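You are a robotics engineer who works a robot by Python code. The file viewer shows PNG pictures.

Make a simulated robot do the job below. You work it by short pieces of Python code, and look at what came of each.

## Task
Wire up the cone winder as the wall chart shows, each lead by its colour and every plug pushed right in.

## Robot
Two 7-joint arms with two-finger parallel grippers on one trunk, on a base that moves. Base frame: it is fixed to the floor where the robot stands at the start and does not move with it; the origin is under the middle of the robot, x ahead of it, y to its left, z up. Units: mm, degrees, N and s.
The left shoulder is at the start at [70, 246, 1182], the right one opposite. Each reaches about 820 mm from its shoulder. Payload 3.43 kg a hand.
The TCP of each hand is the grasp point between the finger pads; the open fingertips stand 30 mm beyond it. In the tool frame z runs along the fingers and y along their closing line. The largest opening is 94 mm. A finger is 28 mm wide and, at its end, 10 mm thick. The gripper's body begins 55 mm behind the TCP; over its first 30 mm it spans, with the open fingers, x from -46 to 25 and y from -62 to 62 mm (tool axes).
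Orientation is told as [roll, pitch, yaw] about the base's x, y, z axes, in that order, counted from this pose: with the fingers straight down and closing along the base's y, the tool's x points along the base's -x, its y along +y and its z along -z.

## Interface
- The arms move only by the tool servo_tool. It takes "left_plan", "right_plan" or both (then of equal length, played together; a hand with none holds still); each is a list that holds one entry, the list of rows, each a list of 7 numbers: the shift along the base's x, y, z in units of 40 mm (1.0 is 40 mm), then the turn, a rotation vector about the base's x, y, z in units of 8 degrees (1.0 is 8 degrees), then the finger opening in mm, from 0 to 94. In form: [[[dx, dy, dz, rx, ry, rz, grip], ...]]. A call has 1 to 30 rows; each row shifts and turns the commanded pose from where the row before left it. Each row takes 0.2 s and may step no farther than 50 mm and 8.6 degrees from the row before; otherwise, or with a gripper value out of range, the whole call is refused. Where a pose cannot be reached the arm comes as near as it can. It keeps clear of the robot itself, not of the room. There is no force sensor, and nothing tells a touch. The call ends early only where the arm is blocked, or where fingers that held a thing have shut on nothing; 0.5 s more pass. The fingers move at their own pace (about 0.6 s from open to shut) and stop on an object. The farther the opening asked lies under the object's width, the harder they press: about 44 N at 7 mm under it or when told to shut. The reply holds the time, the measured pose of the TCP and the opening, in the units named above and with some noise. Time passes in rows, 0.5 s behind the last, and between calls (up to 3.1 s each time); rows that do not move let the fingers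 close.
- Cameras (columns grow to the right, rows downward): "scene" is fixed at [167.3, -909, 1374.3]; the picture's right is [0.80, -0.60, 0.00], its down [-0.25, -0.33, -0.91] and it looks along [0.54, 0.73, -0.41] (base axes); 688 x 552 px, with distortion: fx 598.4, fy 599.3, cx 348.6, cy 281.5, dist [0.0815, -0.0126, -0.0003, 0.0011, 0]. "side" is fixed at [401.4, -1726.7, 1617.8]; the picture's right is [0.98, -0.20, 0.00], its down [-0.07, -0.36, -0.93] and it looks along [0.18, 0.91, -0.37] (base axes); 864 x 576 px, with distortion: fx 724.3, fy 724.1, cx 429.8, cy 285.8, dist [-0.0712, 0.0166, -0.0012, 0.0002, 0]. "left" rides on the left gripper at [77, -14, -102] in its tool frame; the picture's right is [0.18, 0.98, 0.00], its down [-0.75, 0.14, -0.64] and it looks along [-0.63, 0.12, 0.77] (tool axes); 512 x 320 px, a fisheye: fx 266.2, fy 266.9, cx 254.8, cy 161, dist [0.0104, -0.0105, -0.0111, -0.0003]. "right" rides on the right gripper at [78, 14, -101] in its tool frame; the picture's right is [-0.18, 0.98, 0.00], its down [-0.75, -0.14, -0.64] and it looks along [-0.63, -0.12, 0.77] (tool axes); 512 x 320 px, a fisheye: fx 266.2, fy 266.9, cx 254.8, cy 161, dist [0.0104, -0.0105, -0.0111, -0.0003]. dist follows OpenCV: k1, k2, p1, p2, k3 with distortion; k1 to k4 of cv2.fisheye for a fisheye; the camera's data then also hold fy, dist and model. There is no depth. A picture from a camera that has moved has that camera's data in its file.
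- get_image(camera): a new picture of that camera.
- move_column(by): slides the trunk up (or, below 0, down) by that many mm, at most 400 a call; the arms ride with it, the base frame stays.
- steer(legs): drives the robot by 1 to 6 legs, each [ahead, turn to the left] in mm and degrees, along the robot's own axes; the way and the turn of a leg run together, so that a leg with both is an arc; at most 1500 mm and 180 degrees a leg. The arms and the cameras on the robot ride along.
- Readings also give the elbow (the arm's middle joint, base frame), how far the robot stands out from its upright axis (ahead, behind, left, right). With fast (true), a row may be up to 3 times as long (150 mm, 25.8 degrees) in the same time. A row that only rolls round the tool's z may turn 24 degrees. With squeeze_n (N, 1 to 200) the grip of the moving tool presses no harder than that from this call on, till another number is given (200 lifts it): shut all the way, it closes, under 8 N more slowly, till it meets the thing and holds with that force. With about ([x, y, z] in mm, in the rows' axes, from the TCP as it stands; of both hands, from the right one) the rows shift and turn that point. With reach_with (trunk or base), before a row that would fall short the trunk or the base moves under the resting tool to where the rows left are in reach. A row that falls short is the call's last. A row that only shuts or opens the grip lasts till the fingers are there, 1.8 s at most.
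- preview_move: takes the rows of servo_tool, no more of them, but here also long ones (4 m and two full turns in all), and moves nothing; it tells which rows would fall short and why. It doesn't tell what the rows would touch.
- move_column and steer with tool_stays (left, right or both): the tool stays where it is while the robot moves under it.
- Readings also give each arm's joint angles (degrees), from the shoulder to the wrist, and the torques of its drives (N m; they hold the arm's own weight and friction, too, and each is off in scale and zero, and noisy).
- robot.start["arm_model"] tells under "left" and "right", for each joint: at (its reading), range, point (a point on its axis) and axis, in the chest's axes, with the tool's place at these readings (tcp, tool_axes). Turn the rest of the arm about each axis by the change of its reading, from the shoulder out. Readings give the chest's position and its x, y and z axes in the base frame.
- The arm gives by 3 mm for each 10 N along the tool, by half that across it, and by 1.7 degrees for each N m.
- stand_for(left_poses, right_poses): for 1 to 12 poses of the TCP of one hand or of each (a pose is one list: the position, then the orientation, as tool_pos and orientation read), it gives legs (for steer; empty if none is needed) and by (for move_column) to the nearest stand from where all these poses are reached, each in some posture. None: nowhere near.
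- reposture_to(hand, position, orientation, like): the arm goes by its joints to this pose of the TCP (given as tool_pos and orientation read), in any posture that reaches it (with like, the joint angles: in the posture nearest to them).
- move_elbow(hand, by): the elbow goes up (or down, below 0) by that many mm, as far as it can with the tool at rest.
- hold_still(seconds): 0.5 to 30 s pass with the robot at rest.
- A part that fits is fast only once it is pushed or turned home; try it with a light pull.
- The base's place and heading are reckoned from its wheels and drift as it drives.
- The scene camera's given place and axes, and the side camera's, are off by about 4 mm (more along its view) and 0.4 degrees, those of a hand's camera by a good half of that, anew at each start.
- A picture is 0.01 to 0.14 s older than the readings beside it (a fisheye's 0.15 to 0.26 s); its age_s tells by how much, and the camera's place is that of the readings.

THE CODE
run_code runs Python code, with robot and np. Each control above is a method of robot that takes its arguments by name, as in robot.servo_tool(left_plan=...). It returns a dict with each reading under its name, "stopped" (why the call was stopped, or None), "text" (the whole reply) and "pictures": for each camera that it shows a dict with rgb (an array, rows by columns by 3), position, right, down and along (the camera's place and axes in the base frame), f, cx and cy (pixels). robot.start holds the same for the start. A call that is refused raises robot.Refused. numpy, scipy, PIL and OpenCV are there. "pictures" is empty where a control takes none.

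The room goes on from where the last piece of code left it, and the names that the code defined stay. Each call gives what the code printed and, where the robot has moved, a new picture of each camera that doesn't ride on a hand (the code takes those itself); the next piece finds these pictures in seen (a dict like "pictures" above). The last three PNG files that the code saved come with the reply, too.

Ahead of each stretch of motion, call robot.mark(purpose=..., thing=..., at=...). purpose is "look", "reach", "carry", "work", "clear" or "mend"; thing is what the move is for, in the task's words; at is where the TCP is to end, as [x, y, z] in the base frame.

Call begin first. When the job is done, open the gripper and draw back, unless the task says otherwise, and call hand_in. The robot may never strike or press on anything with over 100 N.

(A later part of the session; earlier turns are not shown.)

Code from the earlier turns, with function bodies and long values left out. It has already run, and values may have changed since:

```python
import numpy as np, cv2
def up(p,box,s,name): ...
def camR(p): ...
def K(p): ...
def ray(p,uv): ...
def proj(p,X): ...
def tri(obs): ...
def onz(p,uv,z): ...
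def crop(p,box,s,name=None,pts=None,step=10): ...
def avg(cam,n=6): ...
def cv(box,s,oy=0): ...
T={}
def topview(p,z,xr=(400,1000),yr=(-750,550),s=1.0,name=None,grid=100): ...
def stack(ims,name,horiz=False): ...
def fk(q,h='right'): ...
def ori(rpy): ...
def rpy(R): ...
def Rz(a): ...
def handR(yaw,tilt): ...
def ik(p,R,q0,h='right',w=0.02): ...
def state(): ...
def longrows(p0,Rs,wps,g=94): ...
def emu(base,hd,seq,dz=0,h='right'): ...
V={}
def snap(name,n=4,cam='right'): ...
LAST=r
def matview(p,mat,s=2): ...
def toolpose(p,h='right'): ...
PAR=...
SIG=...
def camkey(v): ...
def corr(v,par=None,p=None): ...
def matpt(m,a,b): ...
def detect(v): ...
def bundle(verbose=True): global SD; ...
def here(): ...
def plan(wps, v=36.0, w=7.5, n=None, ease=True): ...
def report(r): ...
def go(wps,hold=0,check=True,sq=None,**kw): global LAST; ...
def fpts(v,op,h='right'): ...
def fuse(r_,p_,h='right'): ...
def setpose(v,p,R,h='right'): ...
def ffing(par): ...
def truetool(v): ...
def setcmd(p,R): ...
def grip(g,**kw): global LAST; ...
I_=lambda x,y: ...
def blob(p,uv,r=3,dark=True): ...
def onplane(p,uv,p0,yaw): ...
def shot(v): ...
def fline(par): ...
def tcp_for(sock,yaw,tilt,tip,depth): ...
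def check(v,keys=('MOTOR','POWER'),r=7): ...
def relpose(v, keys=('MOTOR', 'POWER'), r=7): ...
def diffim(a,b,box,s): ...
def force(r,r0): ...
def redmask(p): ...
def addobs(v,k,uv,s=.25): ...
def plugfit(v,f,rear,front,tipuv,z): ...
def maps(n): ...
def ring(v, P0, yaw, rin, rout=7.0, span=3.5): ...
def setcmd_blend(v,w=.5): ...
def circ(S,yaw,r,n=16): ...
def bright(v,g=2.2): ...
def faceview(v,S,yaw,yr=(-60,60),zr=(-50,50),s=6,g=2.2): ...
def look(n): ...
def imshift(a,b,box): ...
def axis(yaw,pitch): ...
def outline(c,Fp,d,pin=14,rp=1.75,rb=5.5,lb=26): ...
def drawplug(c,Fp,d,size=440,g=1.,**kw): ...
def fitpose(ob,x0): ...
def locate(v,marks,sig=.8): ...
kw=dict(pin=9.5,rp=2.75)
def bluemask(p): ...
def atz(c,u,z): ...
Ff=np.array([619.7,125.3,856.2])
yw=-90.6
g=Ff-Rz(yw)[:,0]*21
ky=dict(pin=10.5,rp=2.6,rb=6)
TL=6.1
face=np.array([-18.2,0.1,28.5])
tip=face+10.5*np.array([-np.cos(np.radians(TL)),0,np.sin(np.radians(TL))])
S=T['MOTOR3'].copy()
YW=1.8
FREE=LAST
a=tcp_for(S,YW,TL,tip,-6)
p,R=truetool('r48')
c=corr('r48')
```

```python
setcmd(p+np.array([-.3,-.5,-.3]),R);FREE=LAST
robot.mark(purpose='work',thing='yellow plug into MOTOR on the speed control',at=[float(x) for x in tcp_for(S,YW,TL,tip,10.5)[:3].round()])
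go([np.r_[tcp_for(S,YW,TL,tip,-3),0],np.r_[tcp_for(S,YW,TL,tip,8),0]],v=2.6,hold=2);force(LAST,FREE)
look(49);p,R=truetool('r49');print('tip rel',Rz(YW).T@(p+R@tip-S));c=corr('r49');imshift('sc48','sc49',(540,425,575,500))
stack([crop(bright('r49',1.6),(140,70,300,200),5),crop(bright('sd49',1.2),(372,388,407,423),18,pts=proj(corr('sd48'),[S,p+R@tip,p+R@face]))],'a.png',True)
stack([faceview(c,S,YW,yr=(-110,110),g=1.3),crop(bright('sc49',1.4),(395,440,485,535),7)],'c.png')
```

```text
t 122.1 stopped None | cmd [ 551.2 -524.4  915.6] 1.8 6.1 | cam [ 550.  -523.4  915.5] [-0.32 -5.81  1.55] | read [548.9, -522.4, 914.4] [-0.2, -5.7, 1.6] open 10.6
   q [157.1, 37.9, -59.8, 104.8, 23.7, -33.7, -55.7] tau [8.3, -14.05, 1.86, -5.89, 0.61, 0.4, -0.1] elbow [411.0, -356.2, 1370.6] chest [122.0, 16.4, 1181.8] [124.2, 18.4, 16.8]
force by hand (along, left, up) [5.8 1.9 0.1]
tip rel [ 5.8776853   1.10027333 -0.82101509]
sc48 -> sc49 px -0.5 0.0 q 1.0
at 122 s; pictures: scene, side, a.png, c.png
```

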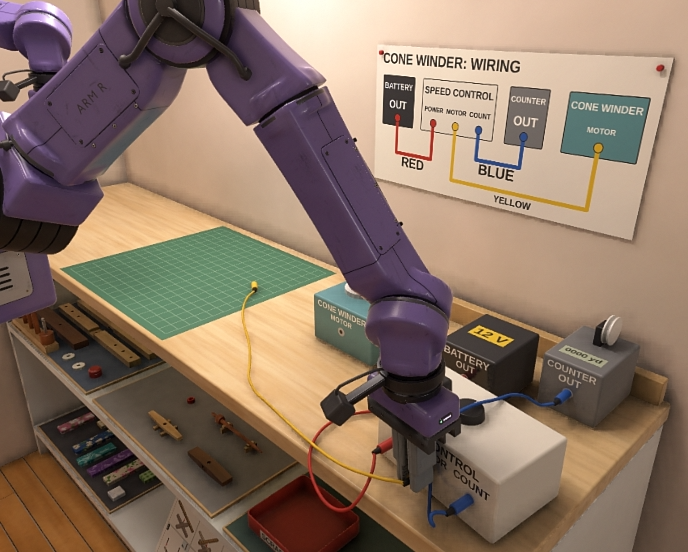

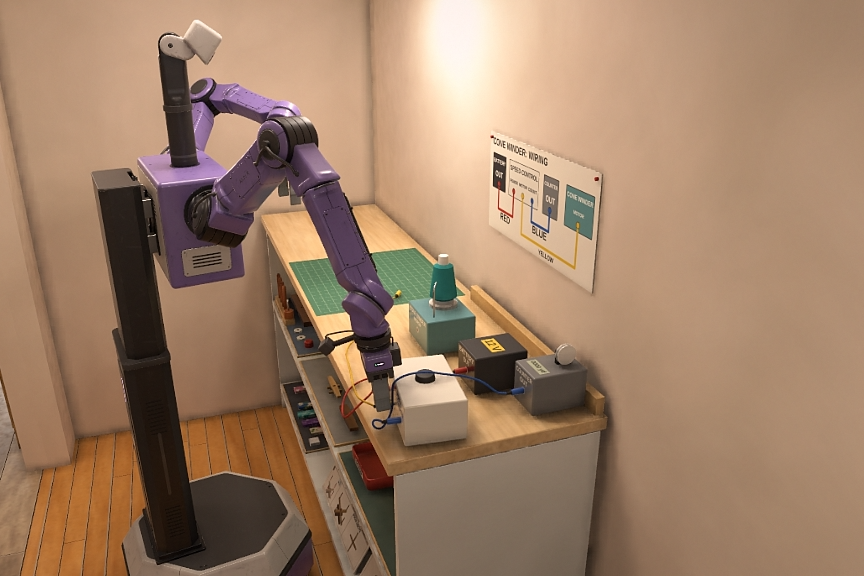

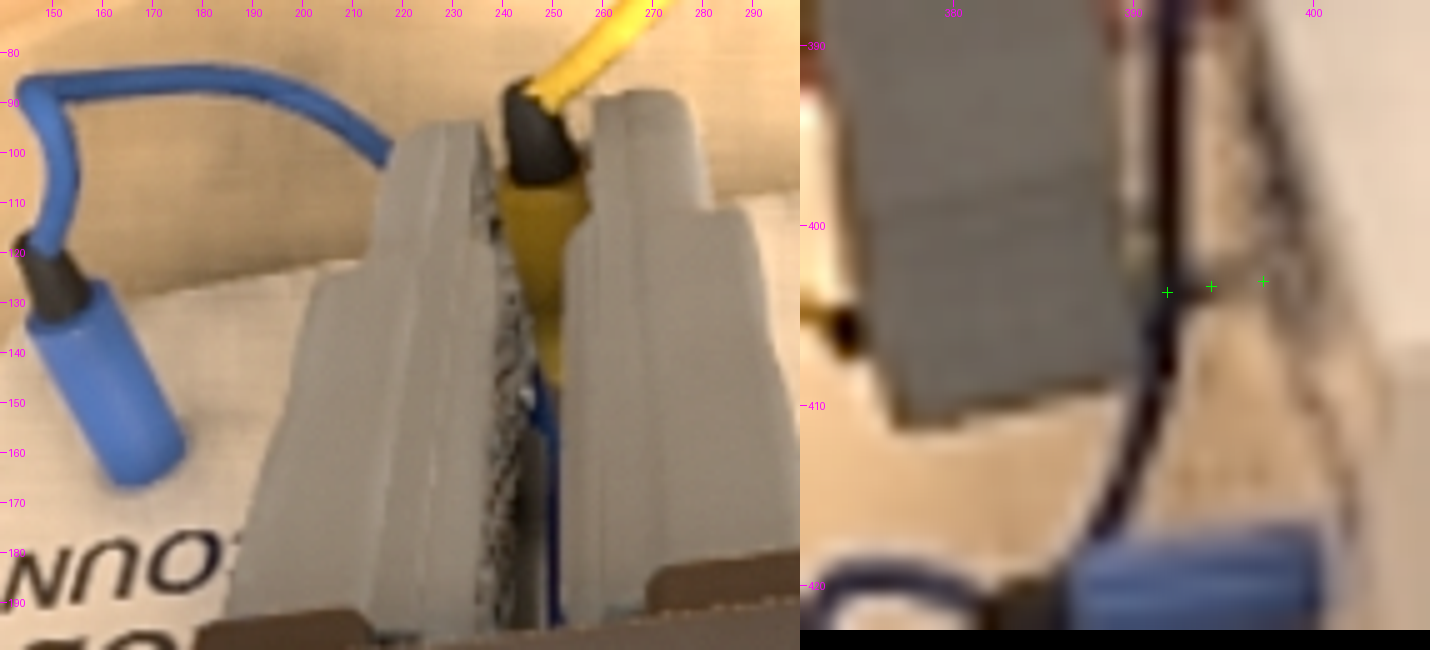

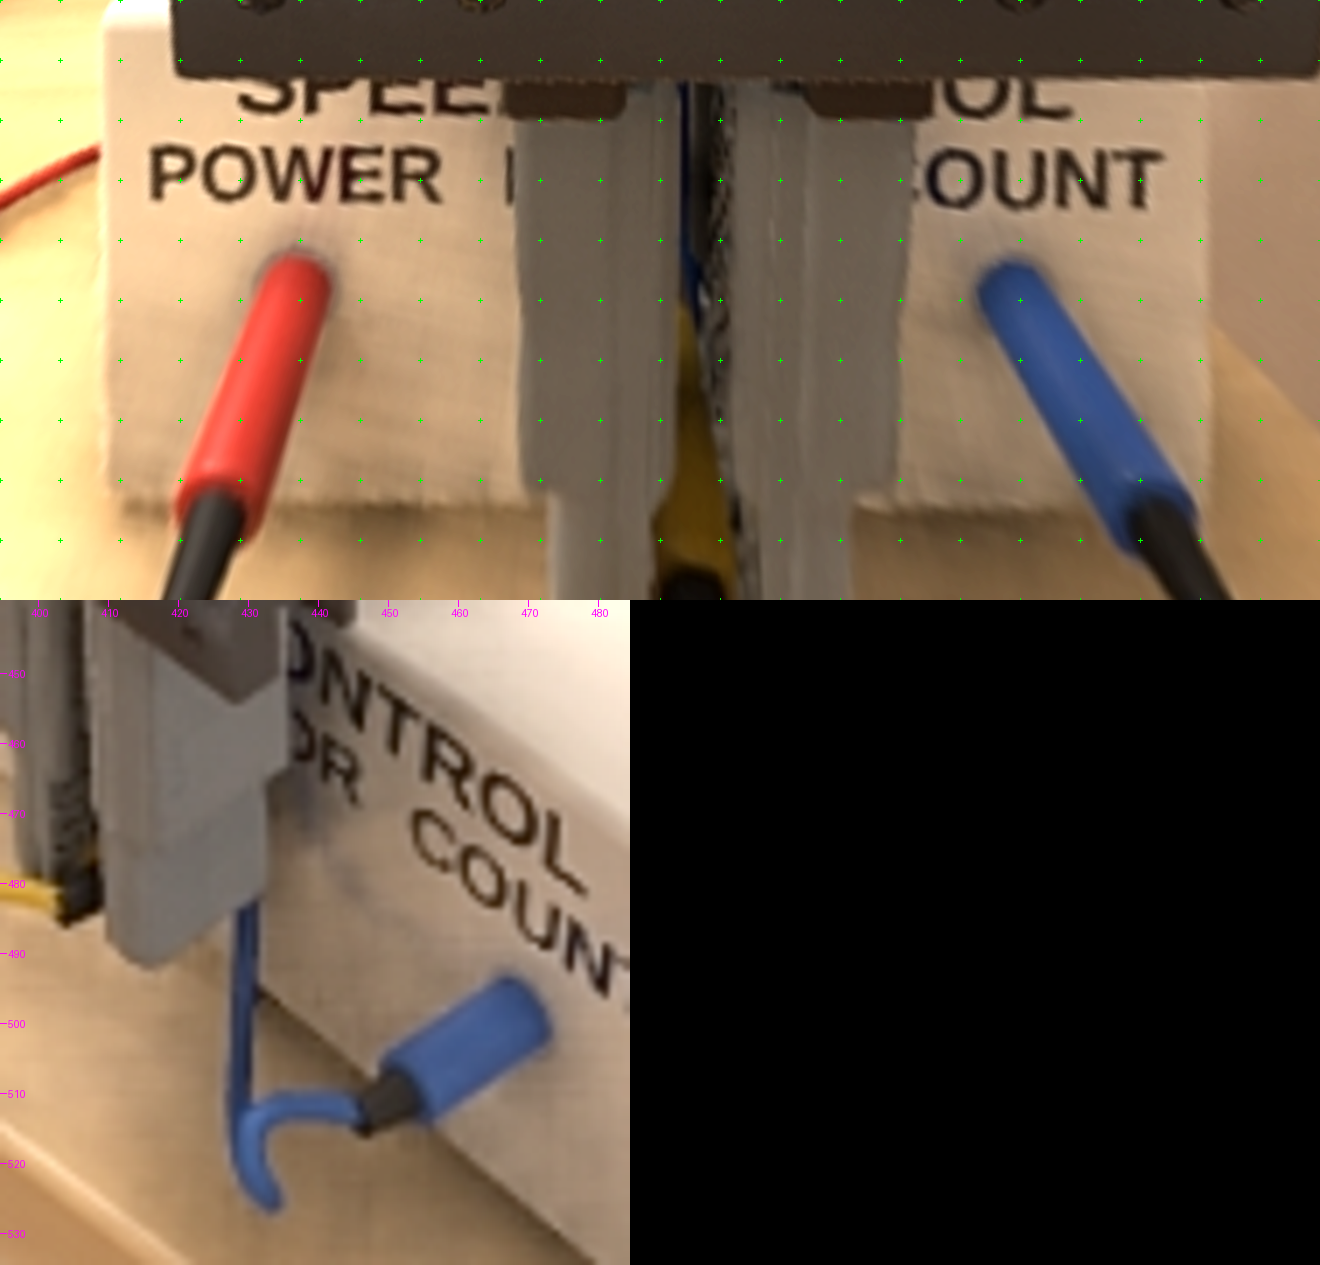

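```python
go([np.r_[tcp_for(S,YW,TL,tip,15.5),0]],v=2.5,hold=2);force(LAST,FREE)
look(50);p,R=truetool('r50');print('tip rel',Rz(YW).T@(p+R@tip-S));c=corr('r50');imshift('sc48','sc50',(540,425,575,500));imshift('sc48','sc50',(478,483,494,503))
stack([crop(bright('r50',1.6),(140,70,300,200),5),crop(bright('sd50',1.2),(372,388,407,423),18,pts=proj(corr('sd48'),[S,p+R@tip,p+R@face]))],'a.png',True)
stack([faceview(c,p+R@face,YW,yr=(-110,110),g=1.3),crop(bright('sc50',1.4),(395,440,485,535),7)],'c.png')
```

```text
t 123.6 stopped None | cmd [ 558.7 -524.1  915.6] 1.8 6.1 | cam [ 555.  -522.8  915. ] [-0.18 -5.41  1.67] | read [554.3, -523.4, 915.5] [-0.1, -5.5, 1.6] open 10.6
   q [156.0, 37.8, -58.9, 103.7, 23.8, -34.7, -54.6] tau [9.26, -15.2, 2.55, -7.27, 0.86, 0.79, -0.08] elbow [416.9, -358.1, 1370.0] chest [121.8, 16.2, 1181.7] [124.2, 18.5, 16.9]
force by hand (along, left, up) [8.2 1.4 1.8]
tip rel [11.08095308  0.67971244 -0.46443332]
sc48 -> sc50 px -0.5 -0.09999999999999964 q 1.0
sc48 -> sc50 px -1.0 -0.5 q 0.97
at 124 s; pictures: scene, side, a.png, c.png
```

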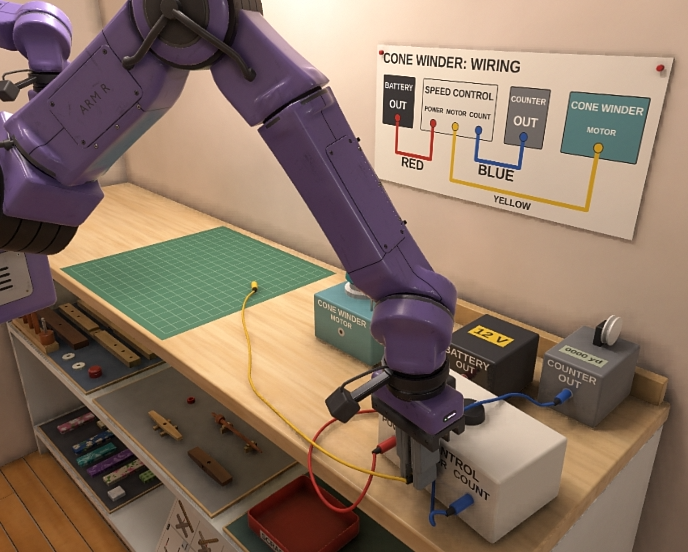

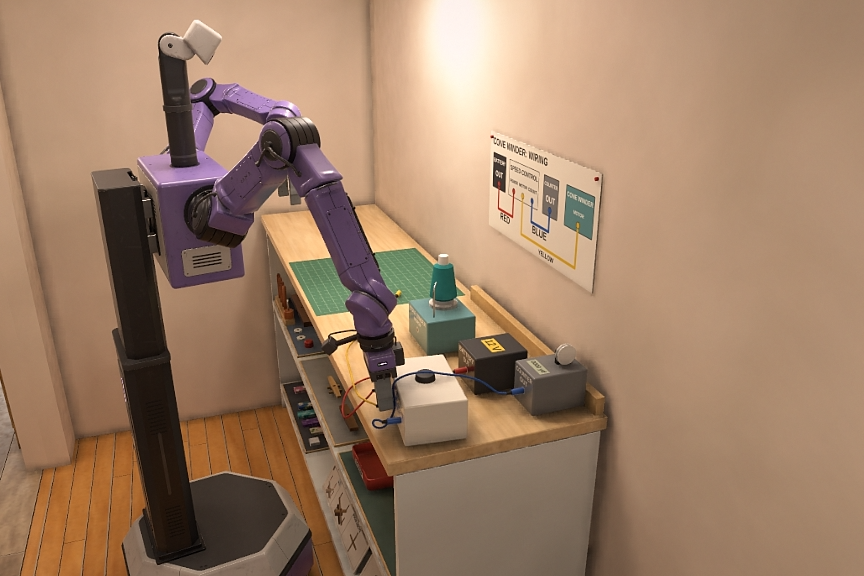

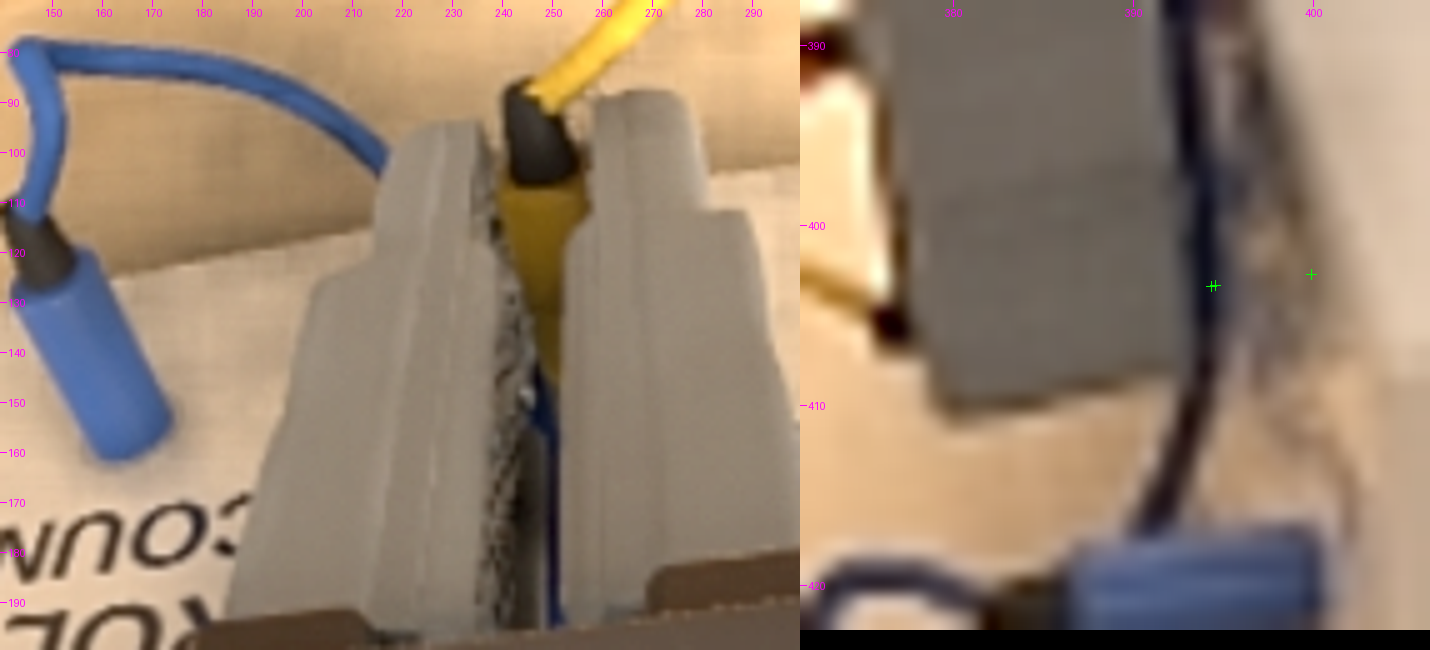

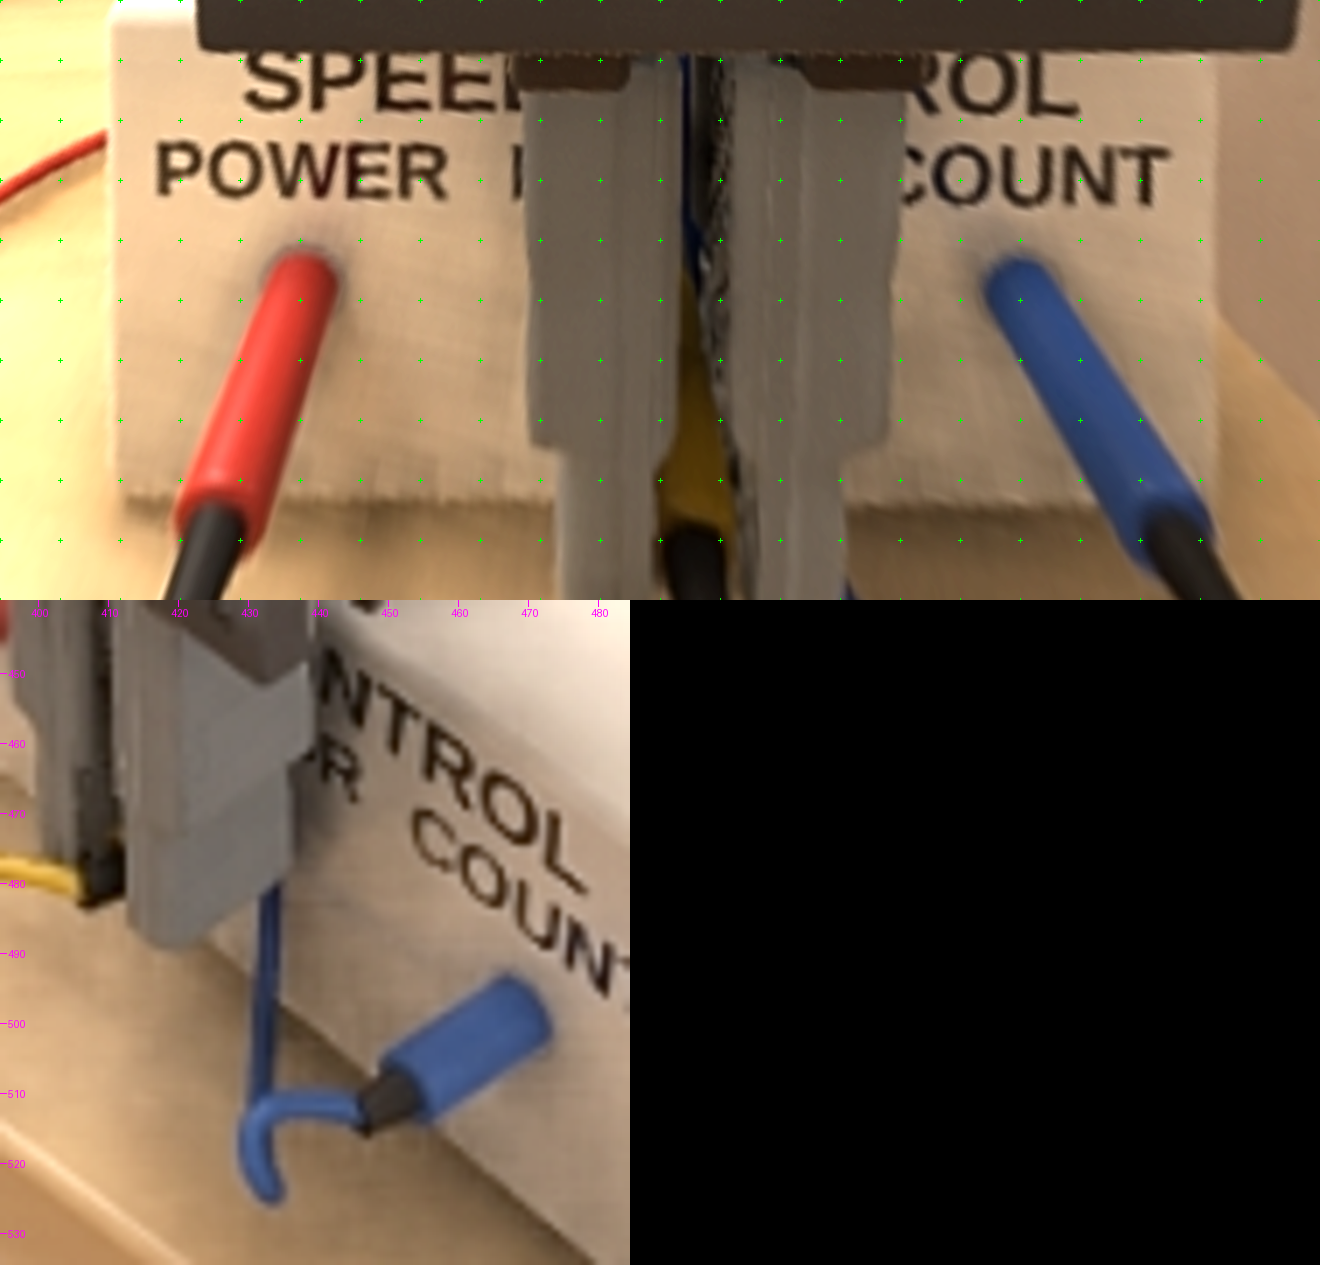

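```python
go([np.r_[tcp_for(S,YW,TL,tip,19),0]],v=2.5,hold=2);force(LAST,FREE)
look(51);p,R=truetool('r51');print('tip rel',Rz(YW).T@(p+R@tip-S));c=corr('r51');imshift('sc50','sc51',(540,425,575,500));imshift('sc50','sc51',(478,483,494,503))
imshift('r50','r51',(325,135,400,175));imshift('r50','r51',(130,160,185,190));imshift('r48','r51',(240,84,256,112))
stack([crop(bright('r51',1.6),(140,70,300,200),5),crop(bright('sd51',1.2),(372,388,407,423),18)],'a.png',True)
faceview(c,p+R@face,YW,yr=(-110,110),g=1.3).save('c.png')
```

```text
t 124.5 stopped None | cmd [ 562.2 -524.   915.6] 1.8 6.1 | cam [ 557.7 -522.7  916.6] [-0.11 -5.24  1.65] | read [555.6, -523.0, 915.8] [0.1, -5.2, 1.7] open 10.6
   q [155.5, 37.8, -58.4, 103.3, 23.9, -35.1, -53.9] tau [9.32, -15.09, 3.21, -9.02, 1.06, 1.17, -0.05] elbow [417.9, -359.1, 1368.0] chest [121.7, 16.5, 1181.7] [124.2, 18.4, 16.9]
force by hand (along, left, up) [10.5  0.5  1.6]
tip rel [13.03588284  1.19539139 -0.01869815]
sc50 -> sc51 px 0.5 -0.40000000000000036 q 1.0
sc50 -> sc51 px 0.3000000000000007 -0.7999999999999998 q 0.97
r50 -> r51 px 0.1999999999999993 -1.4000000000000004 q 0.99
r50 -> r51 px -0.7000000000000002 -1.0999999999999996 q 0.99
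r48 -> r51 px 0.3000000000000007 0.09999999999999964 q 0.91
at 125 s; pictures: scene, side, a.png, c.png
```

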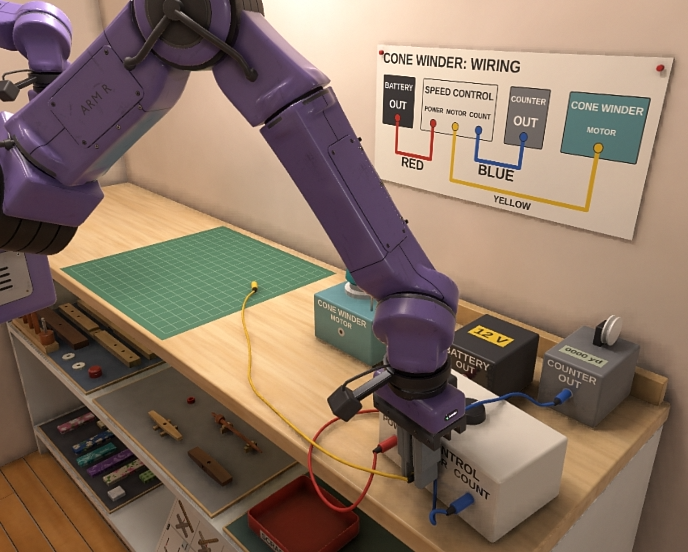

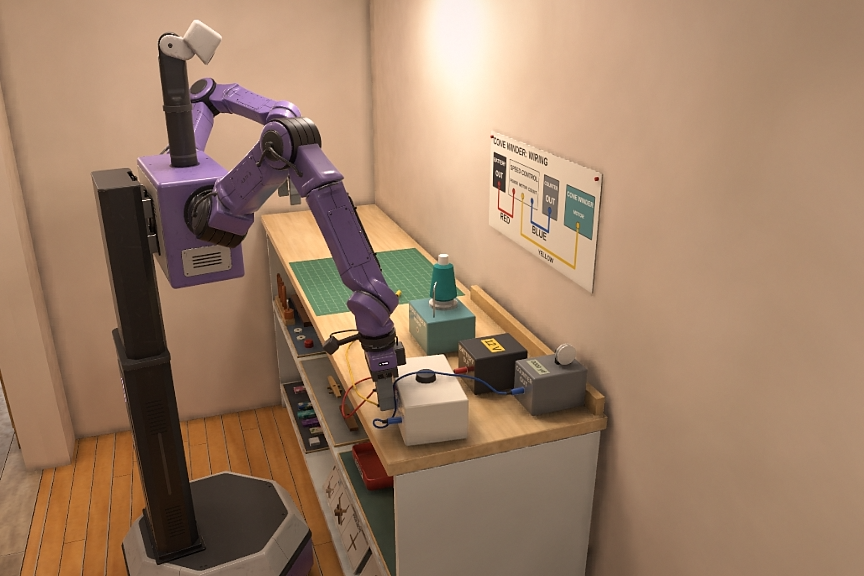

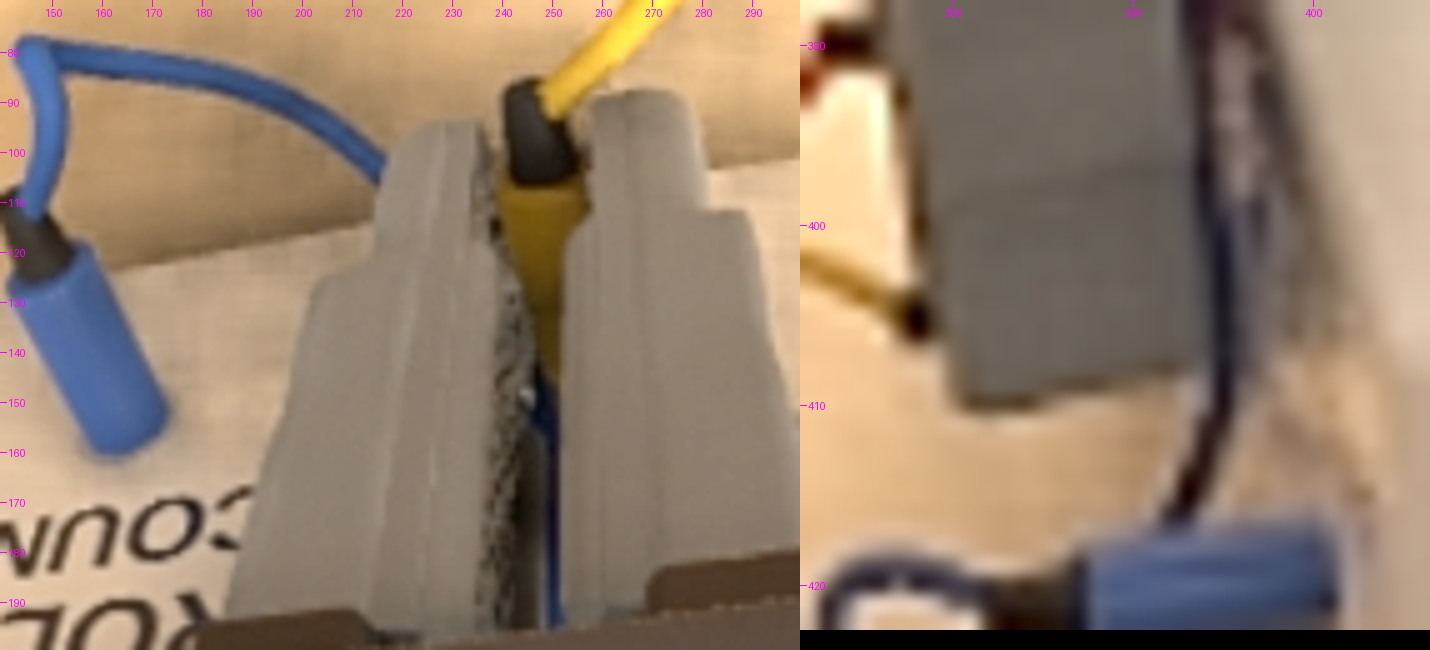

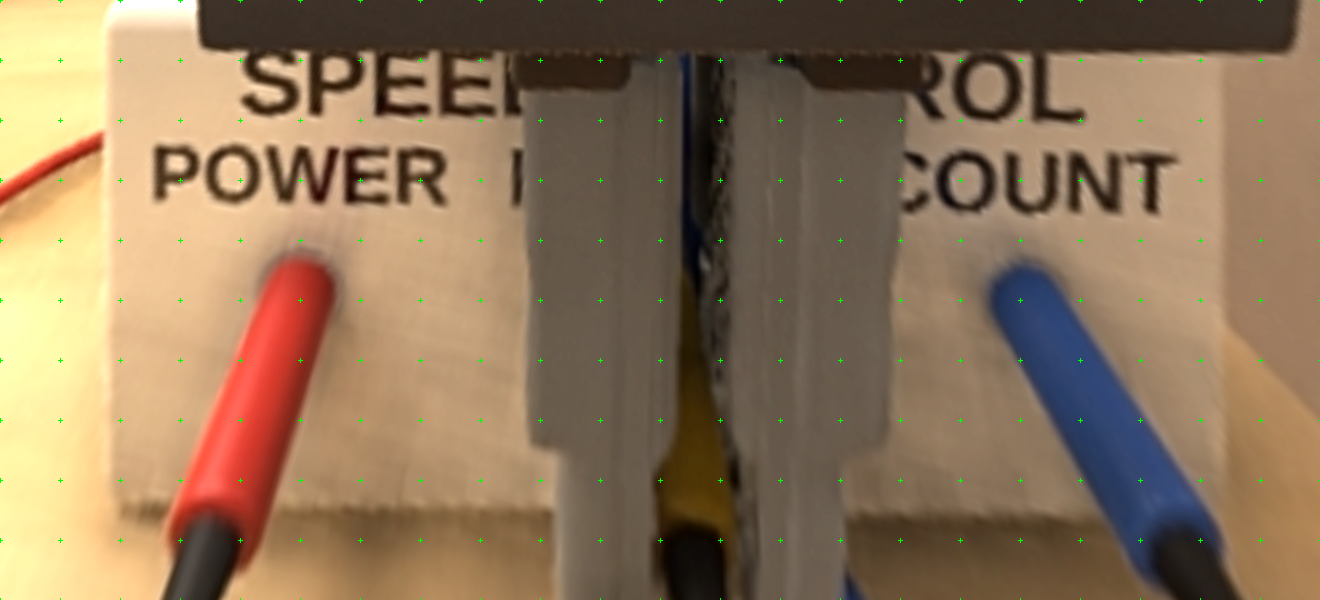

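```python
go([np.r_[tcp_for(S,YW,TL,tip,10.3),0]],v=3.5,hold=2);force(LAST,FREE)
look(52);p,R=truetool('r52');c=corr('r52');imshift('sc51','sc52',(478,483,494,503))
imshift('r51','r52',(325,135,400,175));imshift('r51','r52',(130,160,185,190));imshift('r51','r52',(240,84,256,112))
faceview(c,p+R@face,YW,yr=(-110,110),g=1.3).save('c.png')
snap('l52',cam='left');cl=corr('l1',p=dict(V['l1'],rgb=V['l52']['rgb']))
X=onz(corr('sc52'),(253.5,286),856);u=proj(cl,X)[0].astype(int);print(X,u)
stack([crop(V['sc52'],(238,272,270,304),15),crop(V['sd48'],(382,280,414,312),15),crop(cl,(u[0]-16,u[1]-16,u[0]+16,u[1]+16),15)],'a.png',True)
```

```text
t 126.0 stopped None | cmd [ 553.5 -524.3  915.6] 1.8 6.1 | cam [ 556.8 -522.4  915.6] [-0.28 -6.1   1.55] | read [555.1, -522.9, 915.5] [-0.2, -6.0, 1.7] open 10.6
   q [156.9, 37.9, -59.3, 104.3, 23.7, -33.7, -55.3] tau [6.52, -12.6, -0.9, -4.23, -0.09, -0.36, -0.1] elbow [412.6, -361.3, 1372.1] chest [123.9, 16.9, 1181.6] [124.3, 18.5, 16.9]
force by hand (along, left, up) [-1.8  1.9  1.3]
sc51 -> sc52 px 0.0 0.0 q 1.0
r51 -> r52 px -0.09999999999999964 0.9000000000000004 q 0.98
r51 -> r52 px 0.09999999999999964 0.09999999999999964 q 0.99
r51 -> r52 px -0.5 -0.20000000000000018 q 0.95
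[682.8 110.3 856. ] [126 139]
at 126 s; pictures: scene, side, c.png, a.png
```

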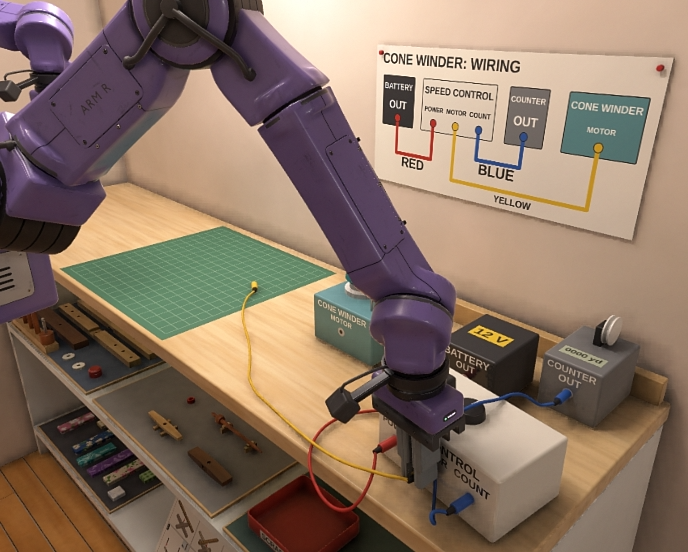

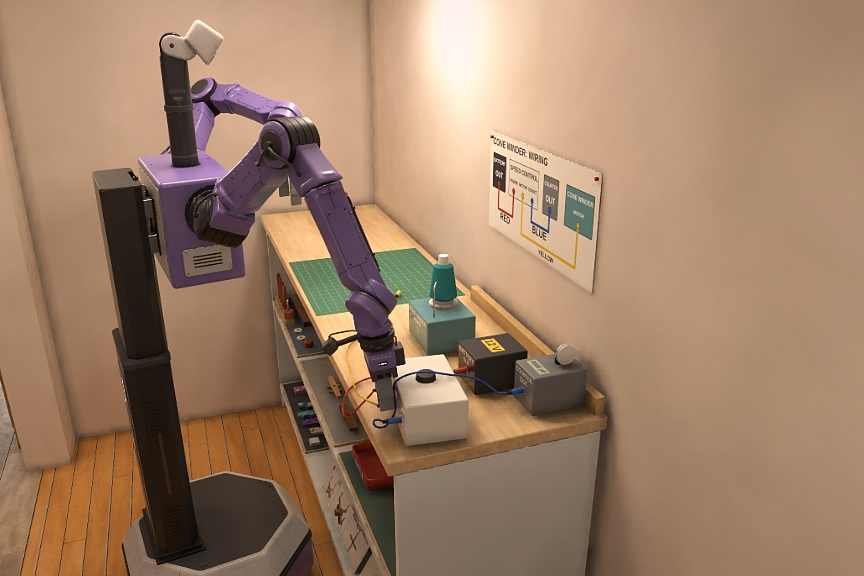

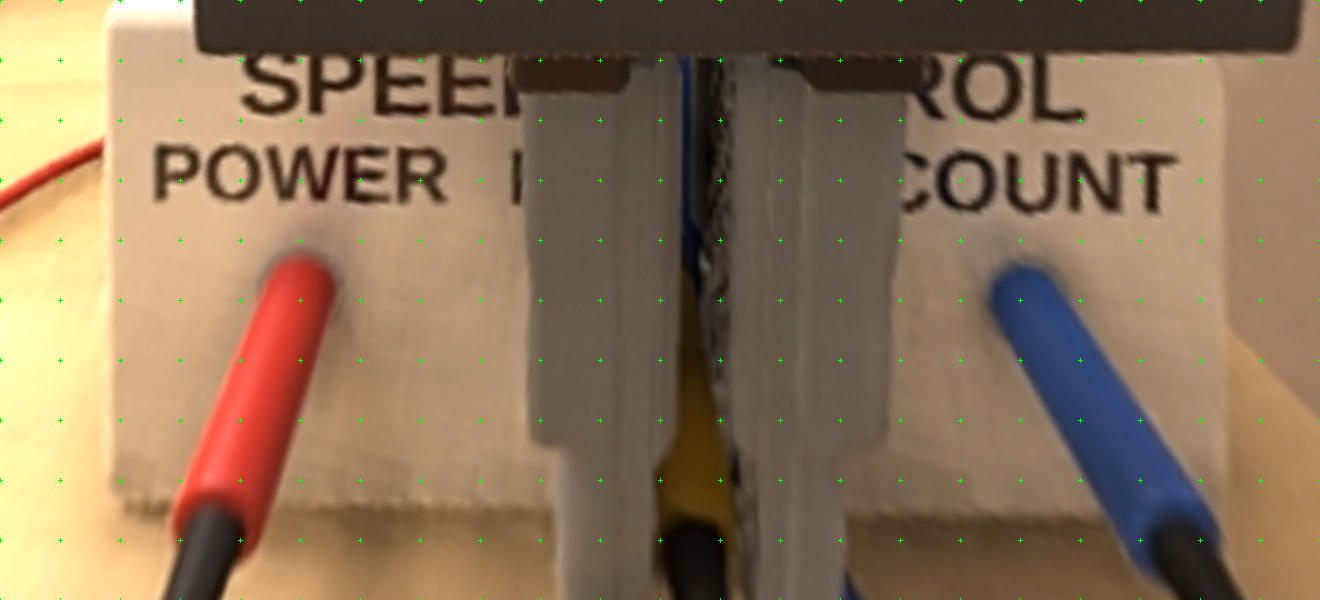

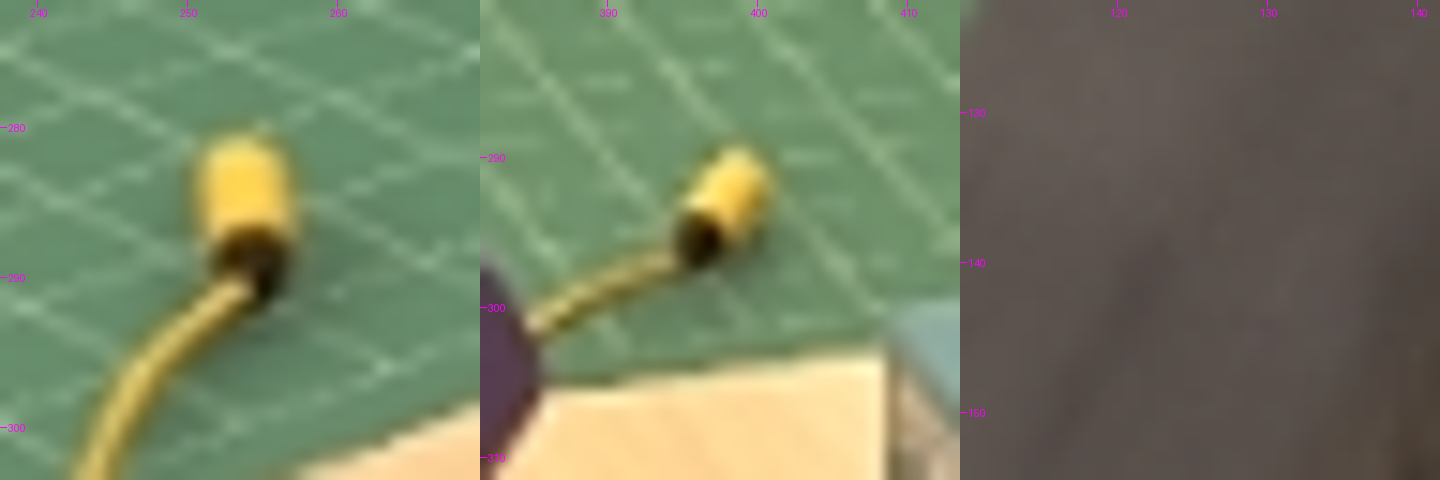

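```python
robot.mark(purpose='clear',thing='yellow plug in MOTOR',at=[545,-522,975])
go([np.r_[tcp_for(S+[0,.6,0],YW,TL,tip,9),26]],n=1,check=False,hold=1)
look(53);p,R=truetool('r53');c=corr('r53')
crop(bright('r53',1.5),(130,70,400,200),5,'a.png')
faceview(c,S+[1.6,1,0],1.3,yr=(-110,110),g=1.3).save('c.png')
```

```text
t 126.6 stopped None | cmd [ 552.2 -523.7  915.6] 1.8 6.1 | cam [ 553.6 -522.4  916.4] [-0.3  -6.02  1.54] | read [552.1, -521.9, 917.0] [-0.3, -6.1, 1.6] open 26.6
   q [157.2, 37.8, -59.5, 104.7, 23.7, -33.5, -55.5] tau [6.6, -13.24, -0.87, -4.88, 0.01, 0.16, -0.06] elbow [412.8, -357.0, 1373.2] chest [123.9, 18.3, 1181.9] [124.2, 18.4, 16.9]
at 127 s; pictures: scene, side, a.png, c.png
```

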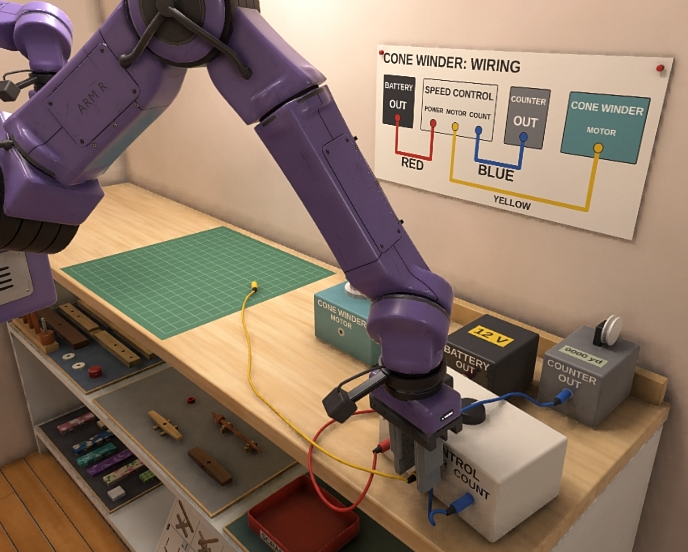

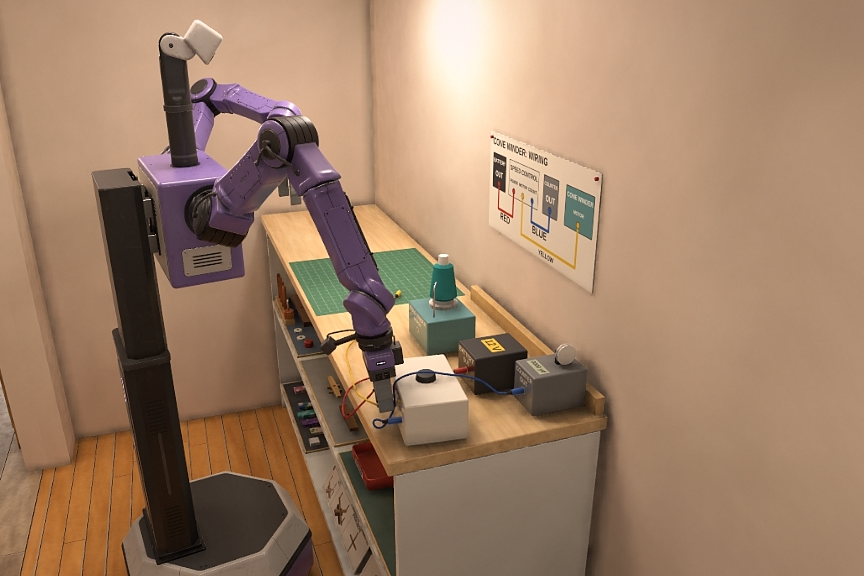

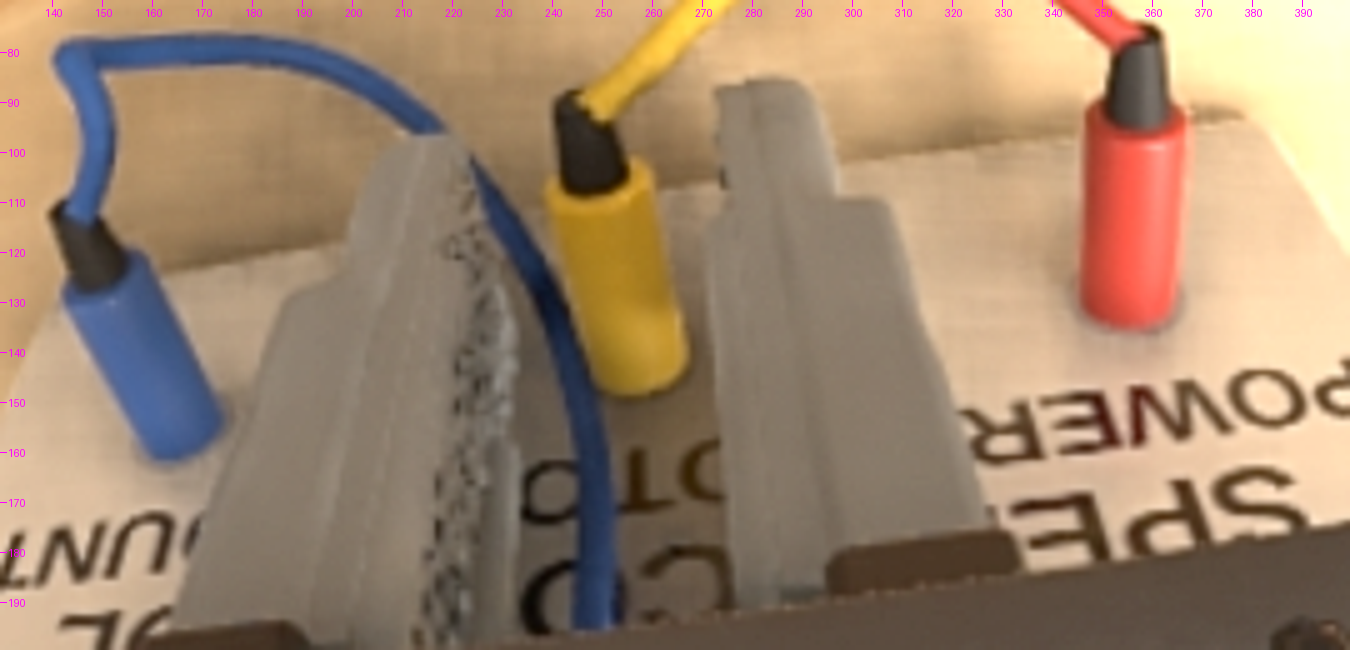

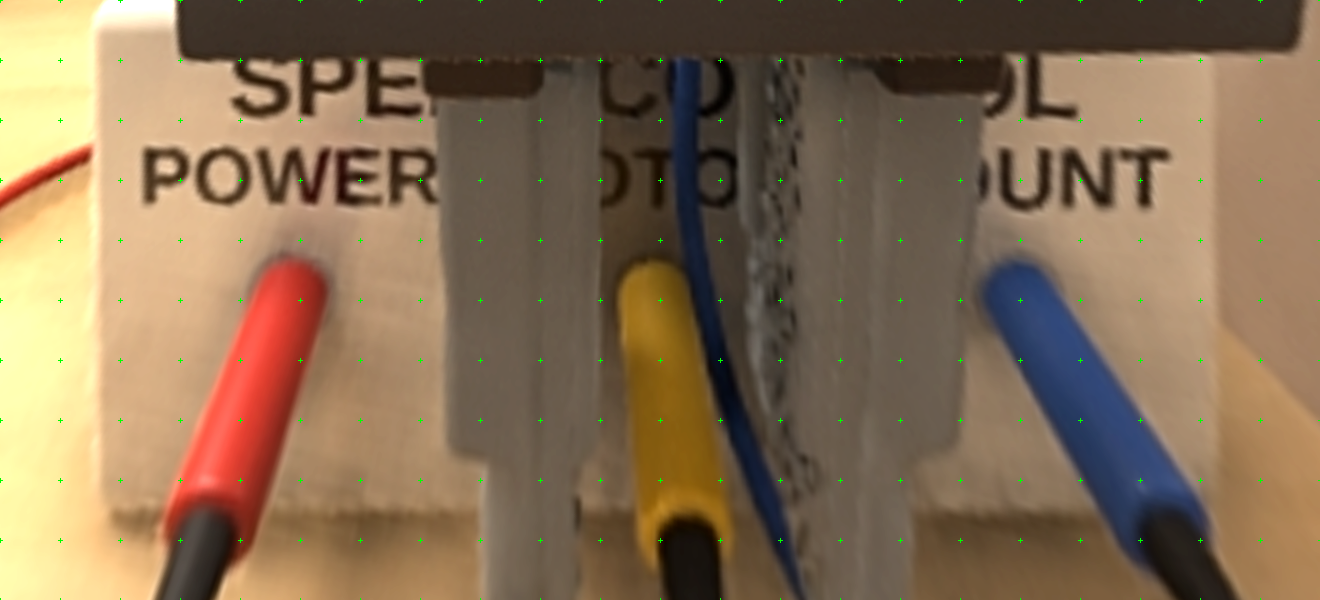

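```python
# pose of the box face in this view from its lettering, against the view r5/sc0 texture
def facepatch(c,S,yaw,yr,zr,h=.25):
    Y,Z=np.meshgrid(np.arange(yr[1],yr[0],-h),np.arange(zr[1],zr[0],-h));Q=Rz(yaw)
    uv=proj(c,S+Y.reshape(-1,1)*Q[:,1]+Z.reshape(-1,1)*Q[:,2]).astype(np.float32)
    w=cv2.remap(c['rgb'].astype(np.float32).mean(2),uv[:,0].reshape(Y.shape),uv[:,1].reshape(Y.shape),cv2.INTER_CUBIC)
    w=np.log(w+10);w=cv2.GaussianBlur(w,(0,0),3)-cv2.GaussianBlur(w,(0,0),16);return w/w.std()
regs=[((40,88),(12,27)),((-88,-56),(12,27))]
refs=[facepatch(corr('sc0'),PAR['p_MOTOR'],1.95,*r) for r in regs]
def boxpose(c,S0,yaw0):
    f=lambda x:np.r_[np.concatenate([(facepatch(c,S0+[x[0],x[1],0],yaw0+x[2],*r)-ref).ravel() for r,ref in zip(regs,refs)])]
    from scipy.optimize import minimize
    s=minimize(lambda x:(f(x)**2).mean(),[0,0,0],method='Powell');return S0+[s.x[0],s.x[1],0],yaw0+s.x[2],s.fun
Sb,yb,e=boxpose(c,S+[2,2,0],1.2);print(Sb,yb,e);Q=Rz(yb)
stack([drawplug(c,Sb+Q[:,1]*60,Q[:,0],760,1.5,**kw),drawplug(c,Sb,Q[:,0],760,1.8,**ky)],'a.png',True)
stack([drawplug(c,Sb-Q[:,1]*60,Q[:,0],760,1.5),drawplug(corr('r45'),np.array([619.7,125.5,856.2]),axis(-90.6,0),760,1.3,**ky)],'b.png',True)
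crop(bright('sd53',1.2),(372,388,407,423),18,'c.png')
```

```text
[ 576.20033505 -520.97107133  889.22825788] 0.788088189614429 0.32891724
at 127 s; pictures: a.png, b.png, c.png
```

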